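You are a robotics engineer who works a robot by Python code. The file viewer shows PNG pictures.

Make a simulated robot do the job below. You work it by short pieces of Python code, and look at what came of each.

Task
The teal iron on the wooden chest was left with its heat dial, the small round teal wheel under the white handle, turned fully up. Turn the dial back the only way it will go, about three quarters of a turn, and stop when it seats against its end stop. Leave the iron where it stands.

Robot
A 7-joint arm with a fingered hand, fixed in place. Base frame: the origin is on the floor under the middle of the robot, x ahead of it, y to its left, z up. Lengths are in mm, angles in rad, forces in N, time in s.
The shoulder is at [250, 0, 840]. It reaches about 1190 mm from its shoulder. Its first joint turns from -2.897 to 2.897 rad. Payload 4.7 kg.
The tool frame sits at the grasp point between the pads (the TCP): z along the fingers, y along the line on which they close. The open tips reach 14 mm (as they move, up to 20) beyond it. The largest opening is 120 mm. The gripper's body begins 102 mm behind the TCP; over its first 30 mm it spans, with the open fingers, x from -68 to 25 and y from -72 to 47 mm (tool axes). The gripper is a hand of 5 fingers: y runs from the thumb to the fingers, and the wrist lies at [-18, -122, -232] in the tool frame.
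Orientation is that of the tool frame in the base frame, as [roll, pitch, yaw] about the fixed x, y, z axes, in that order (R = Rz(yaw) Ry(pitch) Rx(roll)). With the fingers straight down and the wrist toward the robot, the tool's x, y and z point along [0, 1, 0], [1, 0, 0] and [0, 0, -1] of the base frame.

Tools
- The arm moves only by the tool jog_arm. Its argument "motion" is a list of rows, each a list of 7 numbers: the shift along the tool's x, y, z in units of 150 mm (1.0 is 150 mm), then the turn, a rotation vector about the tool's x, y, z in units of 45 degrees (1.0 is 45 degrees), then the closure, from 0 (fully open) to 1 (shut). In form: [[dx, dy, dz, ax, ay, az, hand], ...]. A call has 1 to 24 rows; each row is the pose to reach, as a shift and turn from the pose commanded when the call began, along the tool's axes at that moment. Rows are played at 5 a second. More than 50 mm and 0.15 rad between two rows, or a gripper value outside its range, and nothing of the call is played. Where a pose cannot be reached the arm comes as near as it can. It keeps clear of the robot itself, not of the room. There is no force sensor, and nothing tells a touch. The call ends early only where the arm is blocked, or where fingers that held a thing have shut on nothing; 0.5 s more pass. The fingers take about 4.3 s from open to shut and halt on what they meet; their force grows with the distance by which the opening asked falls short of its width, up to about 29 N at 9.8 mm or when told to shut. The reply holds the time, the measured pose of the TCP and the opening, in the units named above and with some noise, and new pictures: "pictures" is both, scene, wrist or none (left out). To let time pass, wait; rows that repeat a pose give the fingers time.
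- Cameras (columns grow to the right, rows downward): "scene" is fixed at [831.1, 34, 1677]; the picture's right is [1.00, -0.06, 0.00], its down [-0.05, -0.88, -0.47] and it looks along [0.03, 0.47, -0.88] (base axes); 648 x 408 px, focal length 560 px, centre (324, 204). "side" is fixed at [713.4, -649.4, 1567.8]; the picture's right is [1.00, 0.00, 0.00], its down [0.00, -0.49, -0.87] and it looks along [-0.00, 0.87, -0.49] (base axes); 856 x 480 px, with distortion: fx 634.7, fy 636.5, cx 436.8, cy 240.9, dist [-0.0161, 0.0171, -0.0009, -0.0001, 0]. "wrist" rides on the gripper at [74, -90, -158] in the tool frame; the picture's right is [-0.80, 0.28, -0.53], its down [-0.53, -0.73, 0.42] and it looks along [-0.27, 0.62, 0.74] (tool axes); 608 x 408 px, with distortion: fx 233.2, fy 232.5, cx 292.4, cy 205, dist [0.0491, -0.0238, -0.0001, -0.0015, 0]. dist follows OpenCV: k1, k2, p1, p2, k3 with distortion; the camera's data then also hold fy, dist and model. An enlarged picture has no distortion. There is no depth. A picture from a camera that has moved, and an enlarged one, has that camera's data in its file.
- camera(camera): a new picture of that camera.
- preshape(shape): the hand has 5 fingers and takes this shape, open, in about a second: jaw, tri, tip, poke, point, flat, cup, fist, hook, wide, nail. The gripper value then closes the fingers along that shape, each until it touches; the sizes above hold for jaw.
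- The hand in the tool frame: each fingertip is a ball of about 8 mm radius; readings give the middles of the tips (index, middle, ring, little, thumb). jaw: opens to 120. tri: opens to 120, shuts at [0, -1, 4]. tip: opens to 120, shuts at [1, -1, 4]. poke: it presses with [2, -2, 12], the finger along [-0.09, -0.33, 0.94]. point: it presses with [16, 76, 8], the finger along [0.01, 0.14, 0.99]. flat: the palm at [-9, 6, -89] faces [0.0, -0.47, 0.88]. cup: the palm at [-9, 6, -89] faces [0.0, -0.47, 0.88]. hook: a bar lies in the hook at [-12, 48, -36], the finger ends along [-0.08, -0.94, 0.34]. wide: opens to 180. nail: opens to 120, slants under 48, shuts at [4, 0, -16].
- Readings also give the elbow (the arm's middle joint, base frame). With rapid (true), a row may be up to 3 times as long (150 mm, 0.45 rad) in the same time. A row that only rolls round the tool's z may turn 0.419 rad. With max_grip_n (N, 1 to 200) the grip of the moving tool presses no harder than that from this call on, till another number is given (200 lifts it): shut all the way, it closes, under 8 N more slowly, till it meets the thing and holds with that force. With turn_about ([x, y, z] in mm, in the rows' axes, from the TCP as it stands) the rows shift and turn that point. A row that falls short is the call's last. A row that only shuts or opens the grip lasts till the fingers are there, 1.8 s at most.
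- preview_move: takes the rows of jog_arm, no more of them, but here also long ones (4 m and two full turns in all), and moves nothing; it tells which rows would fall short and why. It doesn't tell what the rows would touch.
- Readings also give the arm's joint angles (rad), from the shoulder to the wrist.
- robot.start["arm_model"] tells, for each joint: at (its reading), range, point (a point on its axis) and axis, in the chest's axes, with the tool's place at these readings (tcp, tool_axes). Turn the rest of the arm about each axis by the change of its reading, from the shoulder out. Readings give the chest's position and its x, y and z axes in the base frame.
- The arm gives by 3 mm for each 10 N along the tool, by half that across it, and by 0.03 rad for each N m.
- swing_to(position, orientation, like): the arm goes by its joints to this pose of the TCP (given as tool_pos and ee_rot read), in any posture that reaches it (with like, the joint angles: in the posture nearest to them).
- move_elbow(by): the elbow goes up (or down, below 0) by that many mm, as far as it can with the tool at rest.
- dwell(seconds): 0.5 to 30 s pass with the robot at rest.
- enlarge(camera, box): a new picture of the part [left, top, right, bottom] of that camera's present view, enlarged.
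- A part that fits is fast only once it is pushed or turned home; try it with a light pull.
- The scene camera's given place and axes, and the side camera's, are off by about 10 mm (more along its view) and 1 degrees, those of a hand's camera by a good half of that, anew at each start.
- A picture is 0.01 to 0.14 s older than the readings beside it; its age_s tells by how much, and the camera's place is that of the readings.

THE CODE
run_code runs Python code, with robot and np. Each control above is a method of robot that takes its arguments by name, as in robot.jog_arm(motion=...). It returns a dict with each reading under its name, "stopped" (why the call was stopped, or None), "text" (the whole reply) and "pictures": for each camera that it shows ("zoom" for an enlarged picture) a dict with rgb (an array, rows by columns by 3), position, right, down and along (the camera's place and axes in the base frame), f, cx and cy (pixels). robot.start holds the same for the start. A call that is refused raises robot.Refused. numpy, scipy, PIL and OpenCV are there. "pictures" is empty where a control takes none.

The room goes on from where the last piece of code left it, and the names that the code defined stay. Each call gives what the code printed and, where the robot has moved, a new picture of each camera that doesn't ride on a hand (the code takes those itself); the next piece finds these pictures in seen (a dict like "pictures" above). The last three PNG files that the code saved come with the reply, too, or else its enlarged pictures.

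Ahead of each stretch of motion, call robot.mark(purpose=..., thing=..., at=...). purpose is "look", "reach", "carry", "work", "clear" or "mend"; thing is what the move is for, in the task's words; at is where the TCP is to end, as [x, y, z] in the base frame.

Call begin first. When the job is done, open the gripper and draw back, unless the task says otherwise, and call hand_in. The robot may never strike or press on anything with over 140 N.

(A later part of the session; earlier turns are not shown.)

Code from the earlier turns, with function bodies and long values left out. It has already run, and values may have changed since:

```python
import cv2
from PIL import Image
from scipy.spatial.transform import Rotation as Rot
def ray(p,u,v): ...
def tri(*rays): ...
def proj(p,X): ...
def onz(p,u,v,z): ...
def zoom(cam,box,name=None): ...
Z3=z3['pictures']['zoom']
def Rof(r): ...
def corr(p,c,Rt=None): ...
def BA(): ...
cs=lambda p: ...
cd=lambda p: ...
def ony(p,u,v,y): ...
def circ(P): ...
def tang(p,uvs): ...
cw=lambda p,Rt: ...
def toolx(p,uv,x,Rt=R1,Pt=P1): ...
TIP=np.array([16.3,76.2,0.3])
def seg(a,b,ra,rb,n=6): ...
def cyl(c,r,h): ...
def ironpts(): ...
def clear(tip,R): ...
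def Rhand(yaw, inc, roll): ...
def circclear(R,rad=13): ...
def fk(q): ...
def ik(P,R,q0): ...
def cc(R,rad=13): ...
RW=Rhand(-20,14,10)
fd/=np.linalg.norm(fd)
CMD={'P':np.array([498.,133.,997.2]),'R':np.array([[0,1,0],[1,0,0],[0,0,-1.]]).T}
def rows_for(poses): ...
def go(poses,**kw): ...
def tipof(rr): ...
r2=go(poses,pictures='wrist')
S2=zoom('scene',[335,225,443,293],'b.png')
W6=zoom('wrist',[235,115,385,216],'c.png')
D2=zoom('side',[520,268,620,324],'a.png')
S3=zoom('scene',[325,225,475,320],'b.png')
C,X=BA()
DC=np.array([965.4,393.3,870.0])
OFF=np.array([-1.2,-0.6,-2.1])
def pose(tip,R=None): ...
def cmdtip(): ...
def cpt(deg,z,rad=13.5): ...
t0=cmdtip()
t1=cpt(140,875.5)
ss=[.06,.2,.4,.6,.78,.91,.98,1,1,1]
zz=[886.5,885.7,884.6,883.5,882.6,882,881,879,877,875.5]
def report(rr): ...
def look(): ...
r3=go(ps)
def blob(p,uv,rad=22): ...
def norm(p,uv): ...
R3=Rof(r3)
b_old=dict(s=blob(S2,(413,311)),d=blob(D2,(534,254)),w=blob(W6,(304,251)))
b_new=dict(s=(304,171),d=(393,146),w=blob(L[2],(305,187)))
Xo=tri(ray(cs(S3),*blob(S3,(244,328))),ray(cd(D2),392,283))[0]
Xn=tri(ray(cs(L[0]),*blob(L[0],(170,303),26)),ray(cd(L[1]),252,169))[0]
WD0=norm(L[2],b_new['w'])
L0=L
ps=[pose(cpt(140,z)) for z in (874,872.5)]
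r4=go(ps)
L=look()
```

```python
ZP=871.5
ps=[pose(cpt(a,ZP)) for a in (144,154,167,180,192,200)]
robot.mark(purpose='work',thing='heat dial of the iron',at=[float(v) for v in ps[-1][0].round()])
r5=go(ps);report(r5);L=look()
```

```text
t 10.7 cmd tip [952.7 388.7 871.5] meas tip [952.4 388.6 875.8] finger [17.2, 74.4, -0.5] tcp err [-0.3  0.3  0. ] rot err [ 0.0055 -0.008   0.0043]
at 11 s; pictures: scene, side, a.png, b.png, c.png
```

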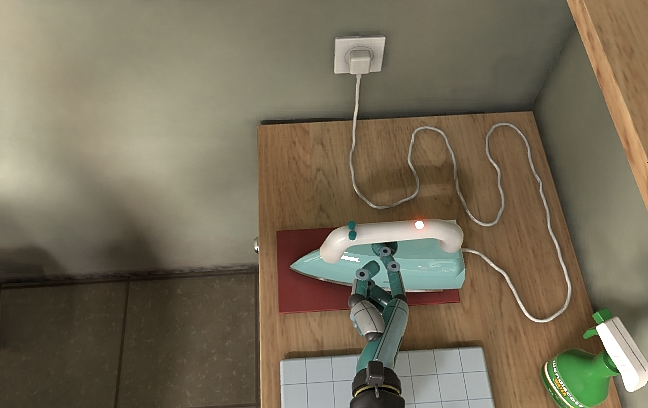

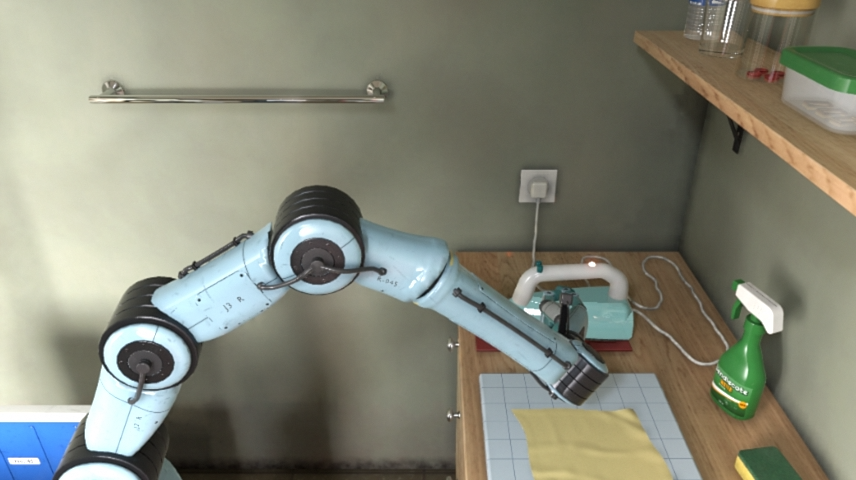

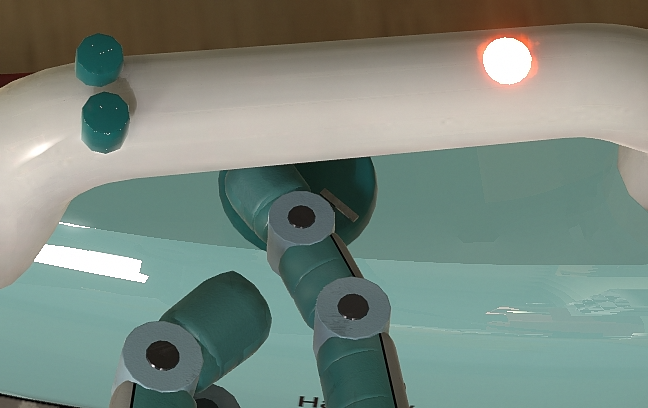

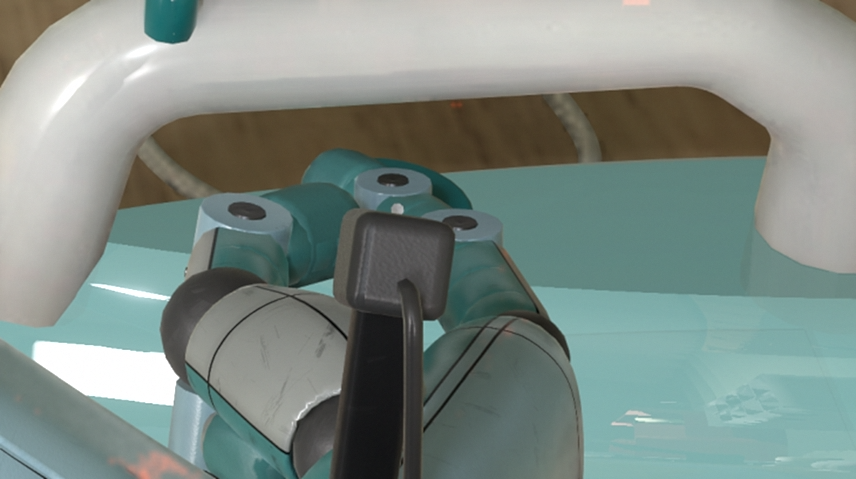

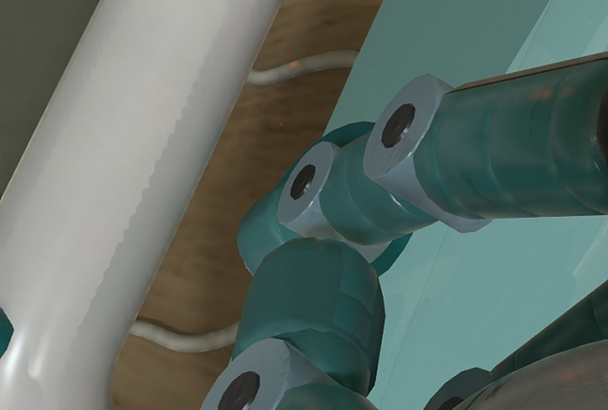

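```python
def mang(p,a,b):
    A_=onz(p,*a,870);B_=onz(p,*b,870);d=B_-A_;e=B_-DC
    return round(np.degrees(np.arctan2(d[1],d[0])),1),round(np.degrees(np.arctan2(e[1],e[0])),1),np.linalg.norm(e[:2]).round(1)
print('start',mang(cs(Z3),(304.5,198),(309,240)),'now',mang(cs(L[0]),(323,191),(357,220)))
ps=[pose(cpt(a,ZP)) for a in [208]+list(np.linspace(221,391,13))+[400]]
robot.mark(purpose='work',thing='heat dial of the iron',at=[float(v) for v in ps[-1][0].round()])
r6=go(ps);report(r6);L=look()
```

```text
start (np.float64(-91.3), np.float64(-90.5), np.float64(18.7)) now (np.float64(-48.4), np.float64(-47.1), np.float64(19.1))
t 14.2 cmd tip [975.7 402.  871.5] meas tip [977.5 401.5 873.5] finger [16.5, 76.5, -0.7] tcp err [-0.4 -0.4 -1.6] rot err [ 0.0062 -0.0135 -0.0019]
at 14 s; pictures: scene, side, a.png, b.png, c.png
```

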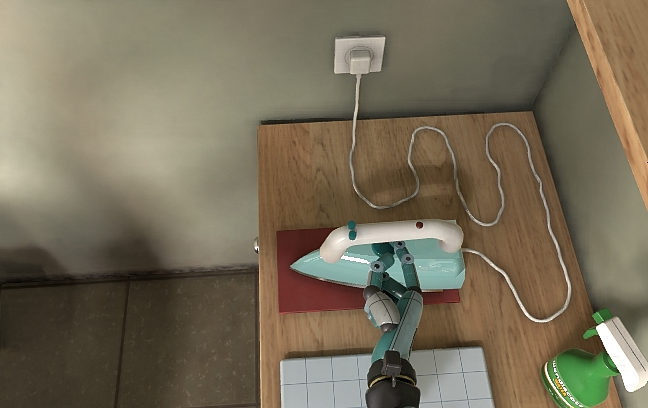

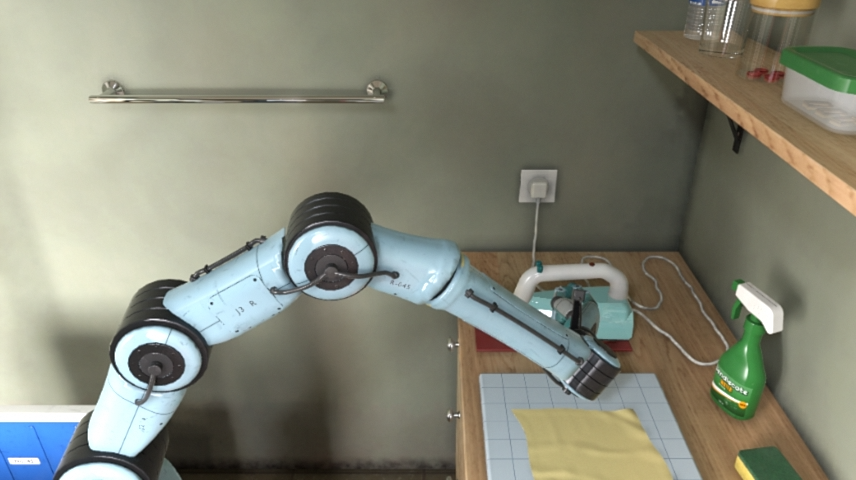

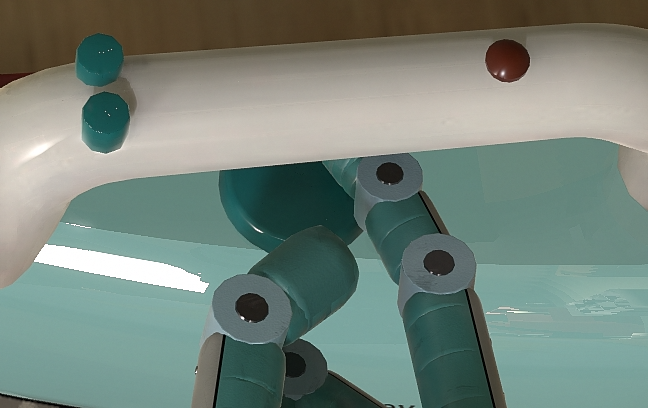

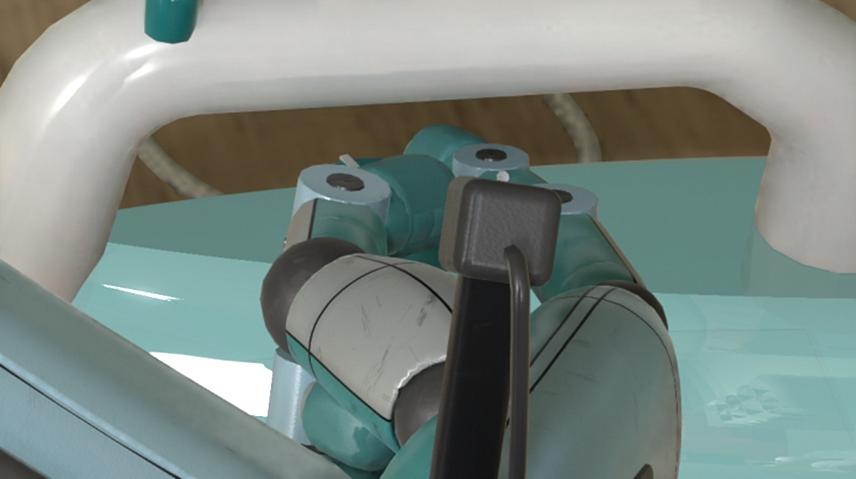

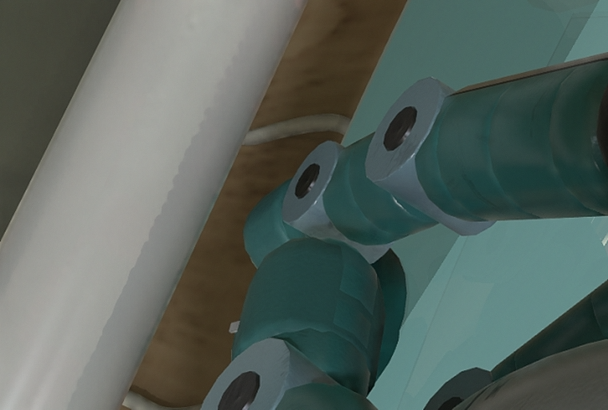

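```python
print(mang(cd(L[1]),(355,167),(343,156)))
ps=[pose(cpt(a,ZP)) for a in [408,421,434,447,460,473,485,495,502]]
robot.mark(purpose='work',thing='heat dial of the iron',at=[float(v) for v in ps[-1][0].round()])
r7=go(ps);report(r7);L=look()
```

```text
(np.float64(113.0), np.float64(111.0), np.float64(19.3))
t 16.2 cmd tip [954.8 401.6 871.5] meas tip [954.4 402.1 875.3] finger [16.9, 74.6, 0.2] tcp err [-0.5  0.8 -0.3] rot err [ 0.0068 -0.0111 -0.0033]
at 16 s; pictures: scene, side, a.png, b.png, c.png
```

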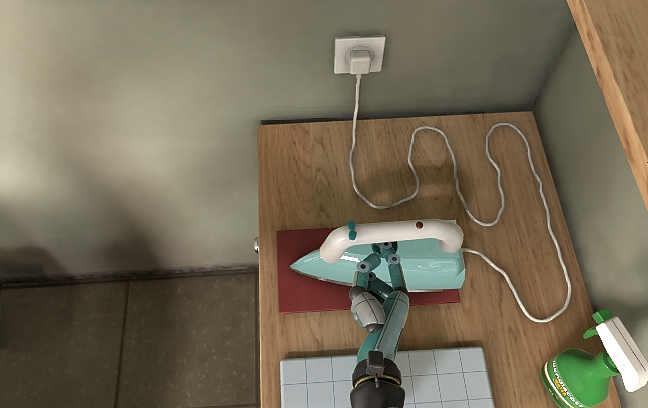

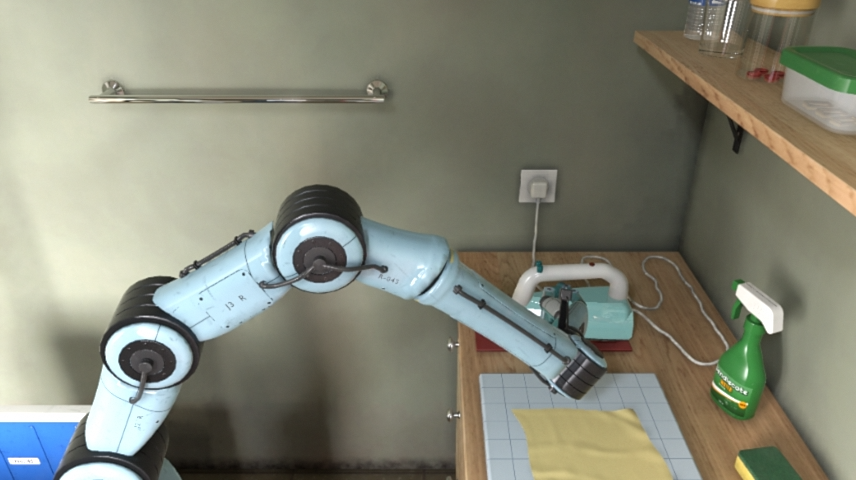

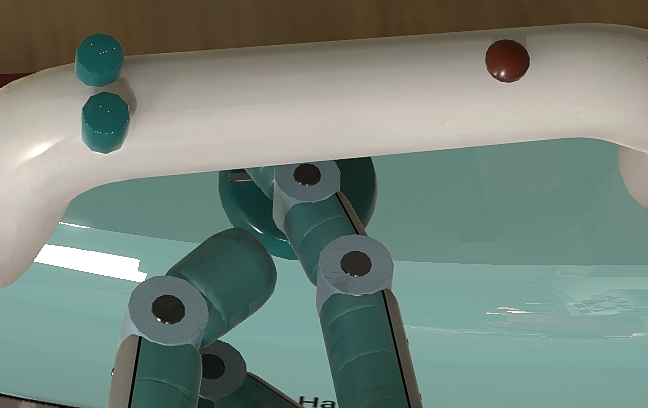

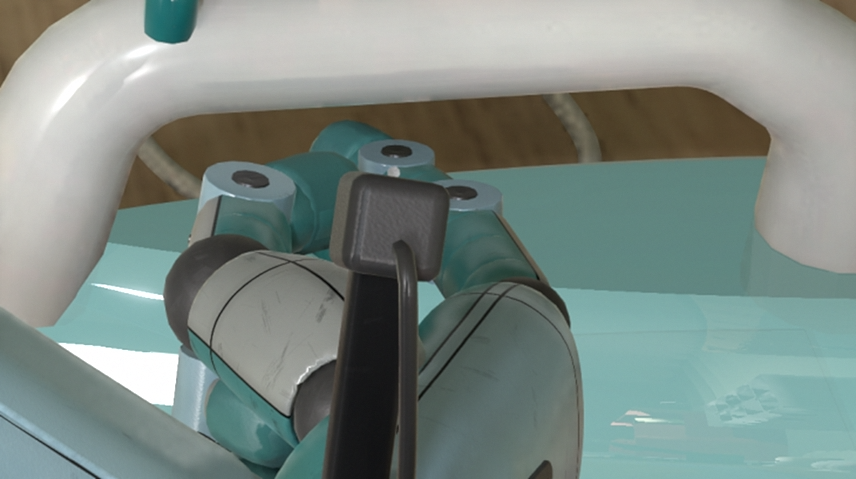

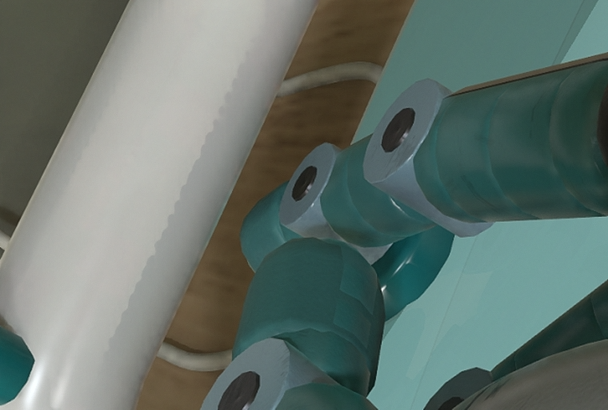

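```python
La=L
print(mang(cs(L[0]),(250,176),(229,177)))
ps=[pose(cpt(a,ZP)) for a in [508,516,523]]
robot.mark(purpose='work',thing='heat dial of the iron',at=[float(v) for v in ps[-1][0].round()])
r8=go(ps);report(r8);L=look()
crop=lambda p:cv2.resize(np.clip(p['rgb'][140:240,200:340].astype(float)*1.6,0,255).astype(np.uint8),None,fx=4.5,fy=4.5,interpolation=cv2.INTER_CUBIC)
Image.fromarray(np.hstack([crop(La[0]),crop(L[0])])).save('d.png')
```

```text
(np.float64(179.1), np.float64(178.6), np.float64(18.9))
t 17.2 cmd tip [952.5 397.2 871.5] meas tip [949.2 396.4 876. ] finger [15.4, 73.1, 0.7] tcp err [-1.8  0.3  1.6] rot err [ 0.0068 -0.0111 -0.0033]
at 17 s; pictures: scene, side, b.png, c.png, d.png
```

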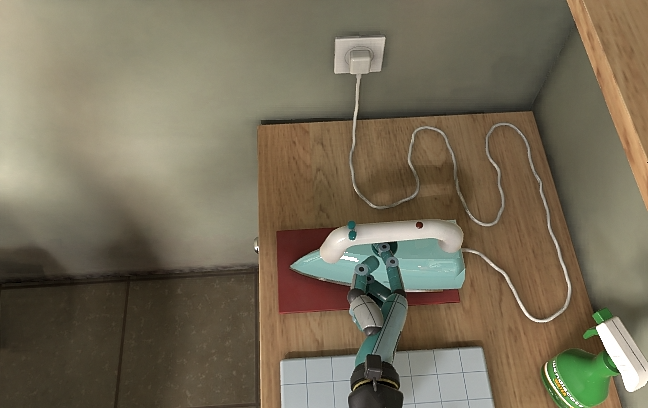

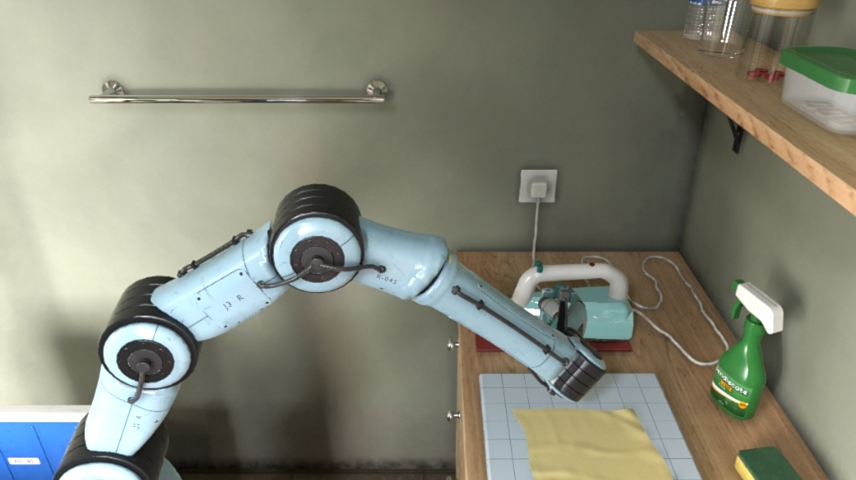

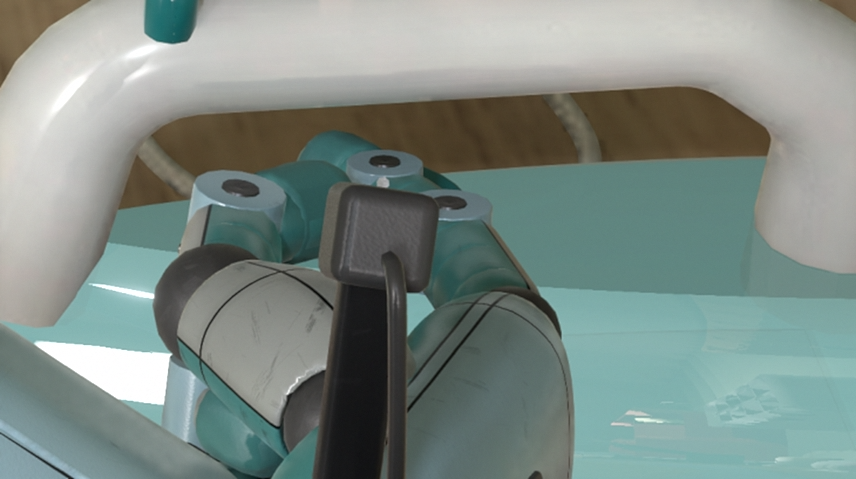

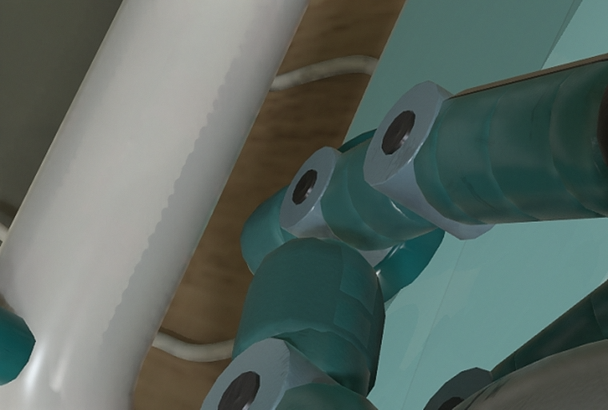

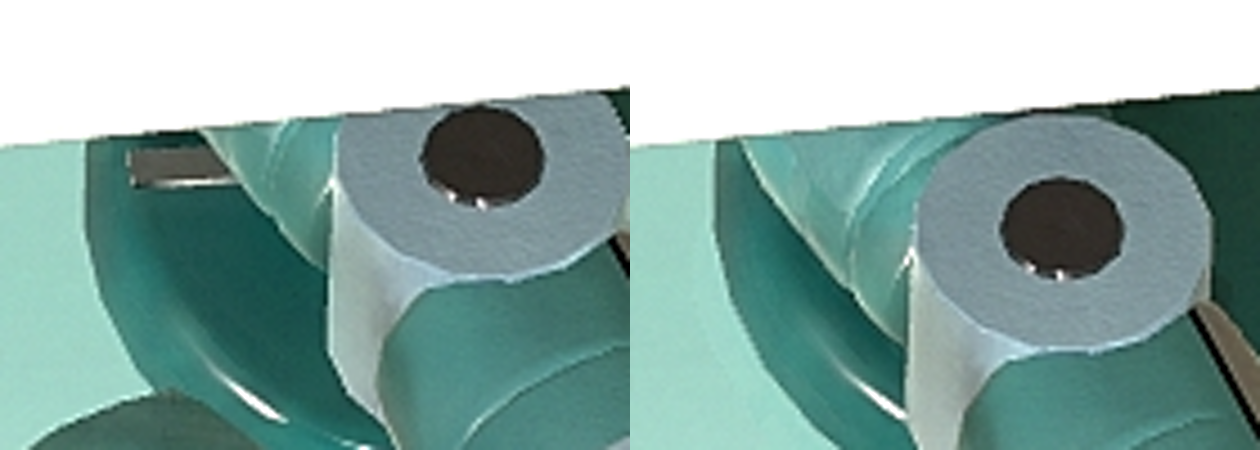

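```python
t0=cmdtip()
path=[(0,874),(0,877.5),(2,880),(10,881),(24,882),(44,885),(68,892),(92,903),(112,915),(125,924),(130,928)]
tips=[np.array([*(t0-fd*s)[:2],z]) for s,z in path]
for t in tips: print(t.round(),np.array(list(clear(t+[0.6,0,1.6],RW).values())).min(0).round())
ps=[pose(t) for t in tips]
robot.mark(purpose='clear',thing='heat dial of the iron',at=[float(v) for v in ps[-1][0].round()])
r9=go(ps);report(r9)
E1=zoom('scene',[335,215,443,283],'a.png');E2=zoom('side',[475,245,645,355],'b.png');E3=zoom('scene',[280,190,480,316],'c.png')
```

```text
[952. 397. 874.] [13.  4. 25.]
[952. 397. 878.] [ 9.  8. 29.]
[953. 395. 880.] [ 8. 10. 31.]
[956. 388. 881.] [ 9. 11. 32.]
[960. 374. 882.] [13. 12. 33.]
[966. 355. 885.] [25. 21. 36.]
[973. 333. 892.] [42. 37. 43.]
[981. 310. 903.] [62. 59. 54.]
[987. 291. 915.] [80. 80. 66.]
[991. 278. 924.] [93. 95. 75.]
[992. 274. 928.] [ 98. 101.  79.]
t 19.9 cmd tip [992.3 273.5 928. ] meas tip [993.4 273.  928.9] finger [16.0, 75.3, 0.5] tcp err [ 0.6 -0.5 -1.1] rot err [-0.002  -0.0014 -0.0033]
at 20 s; pictures: scene, side, a.png, b.png, c.png
```

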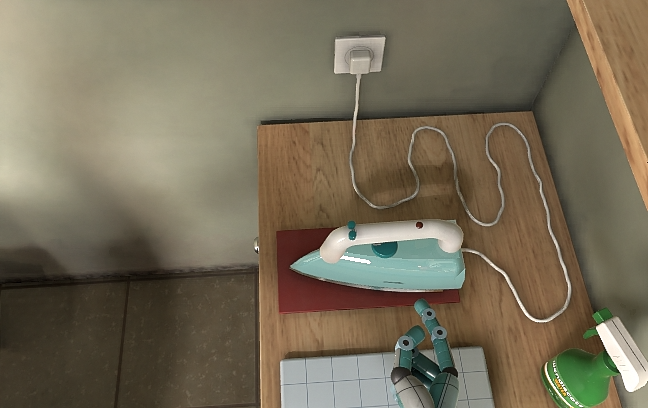

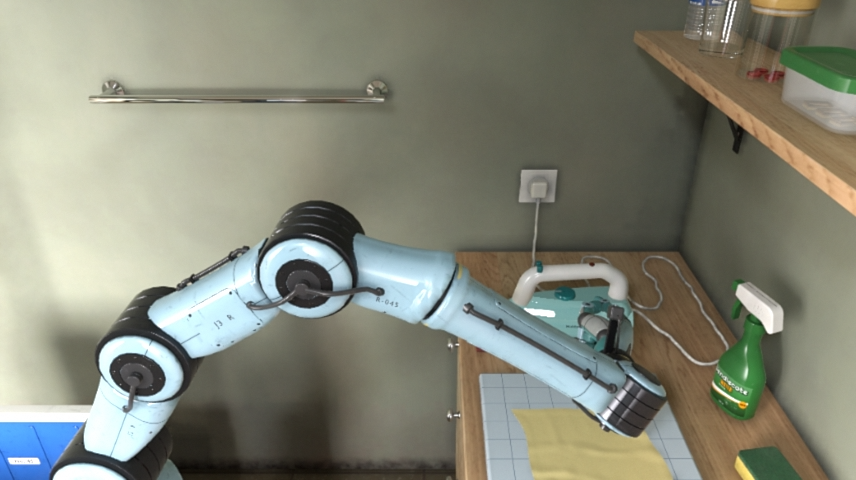

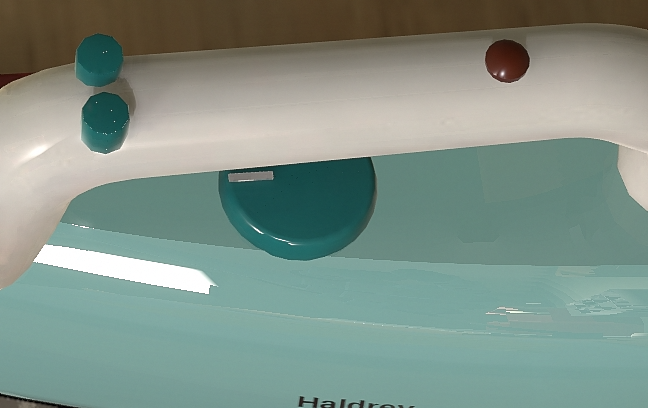

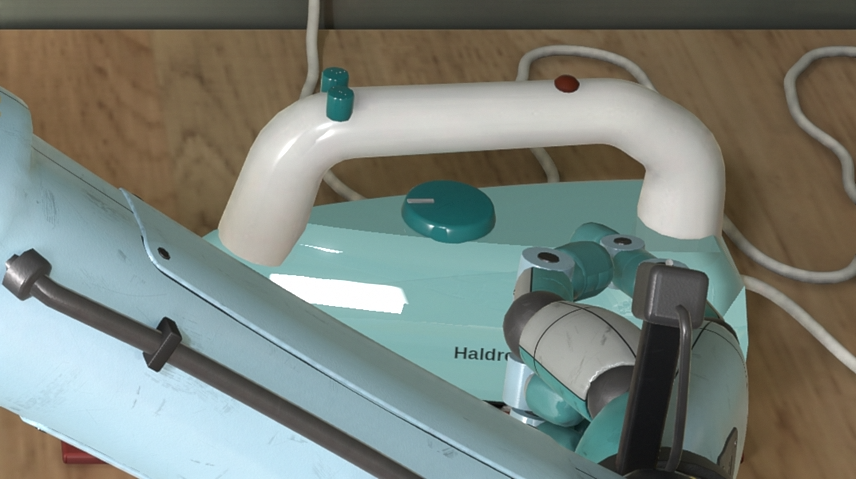

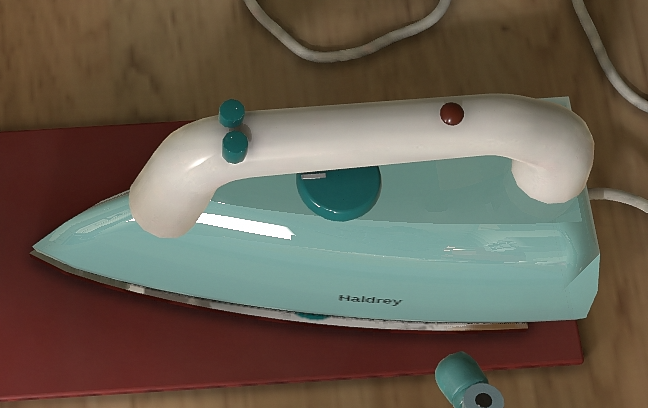

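Request:
hand_in()

```text
Handed in.
```

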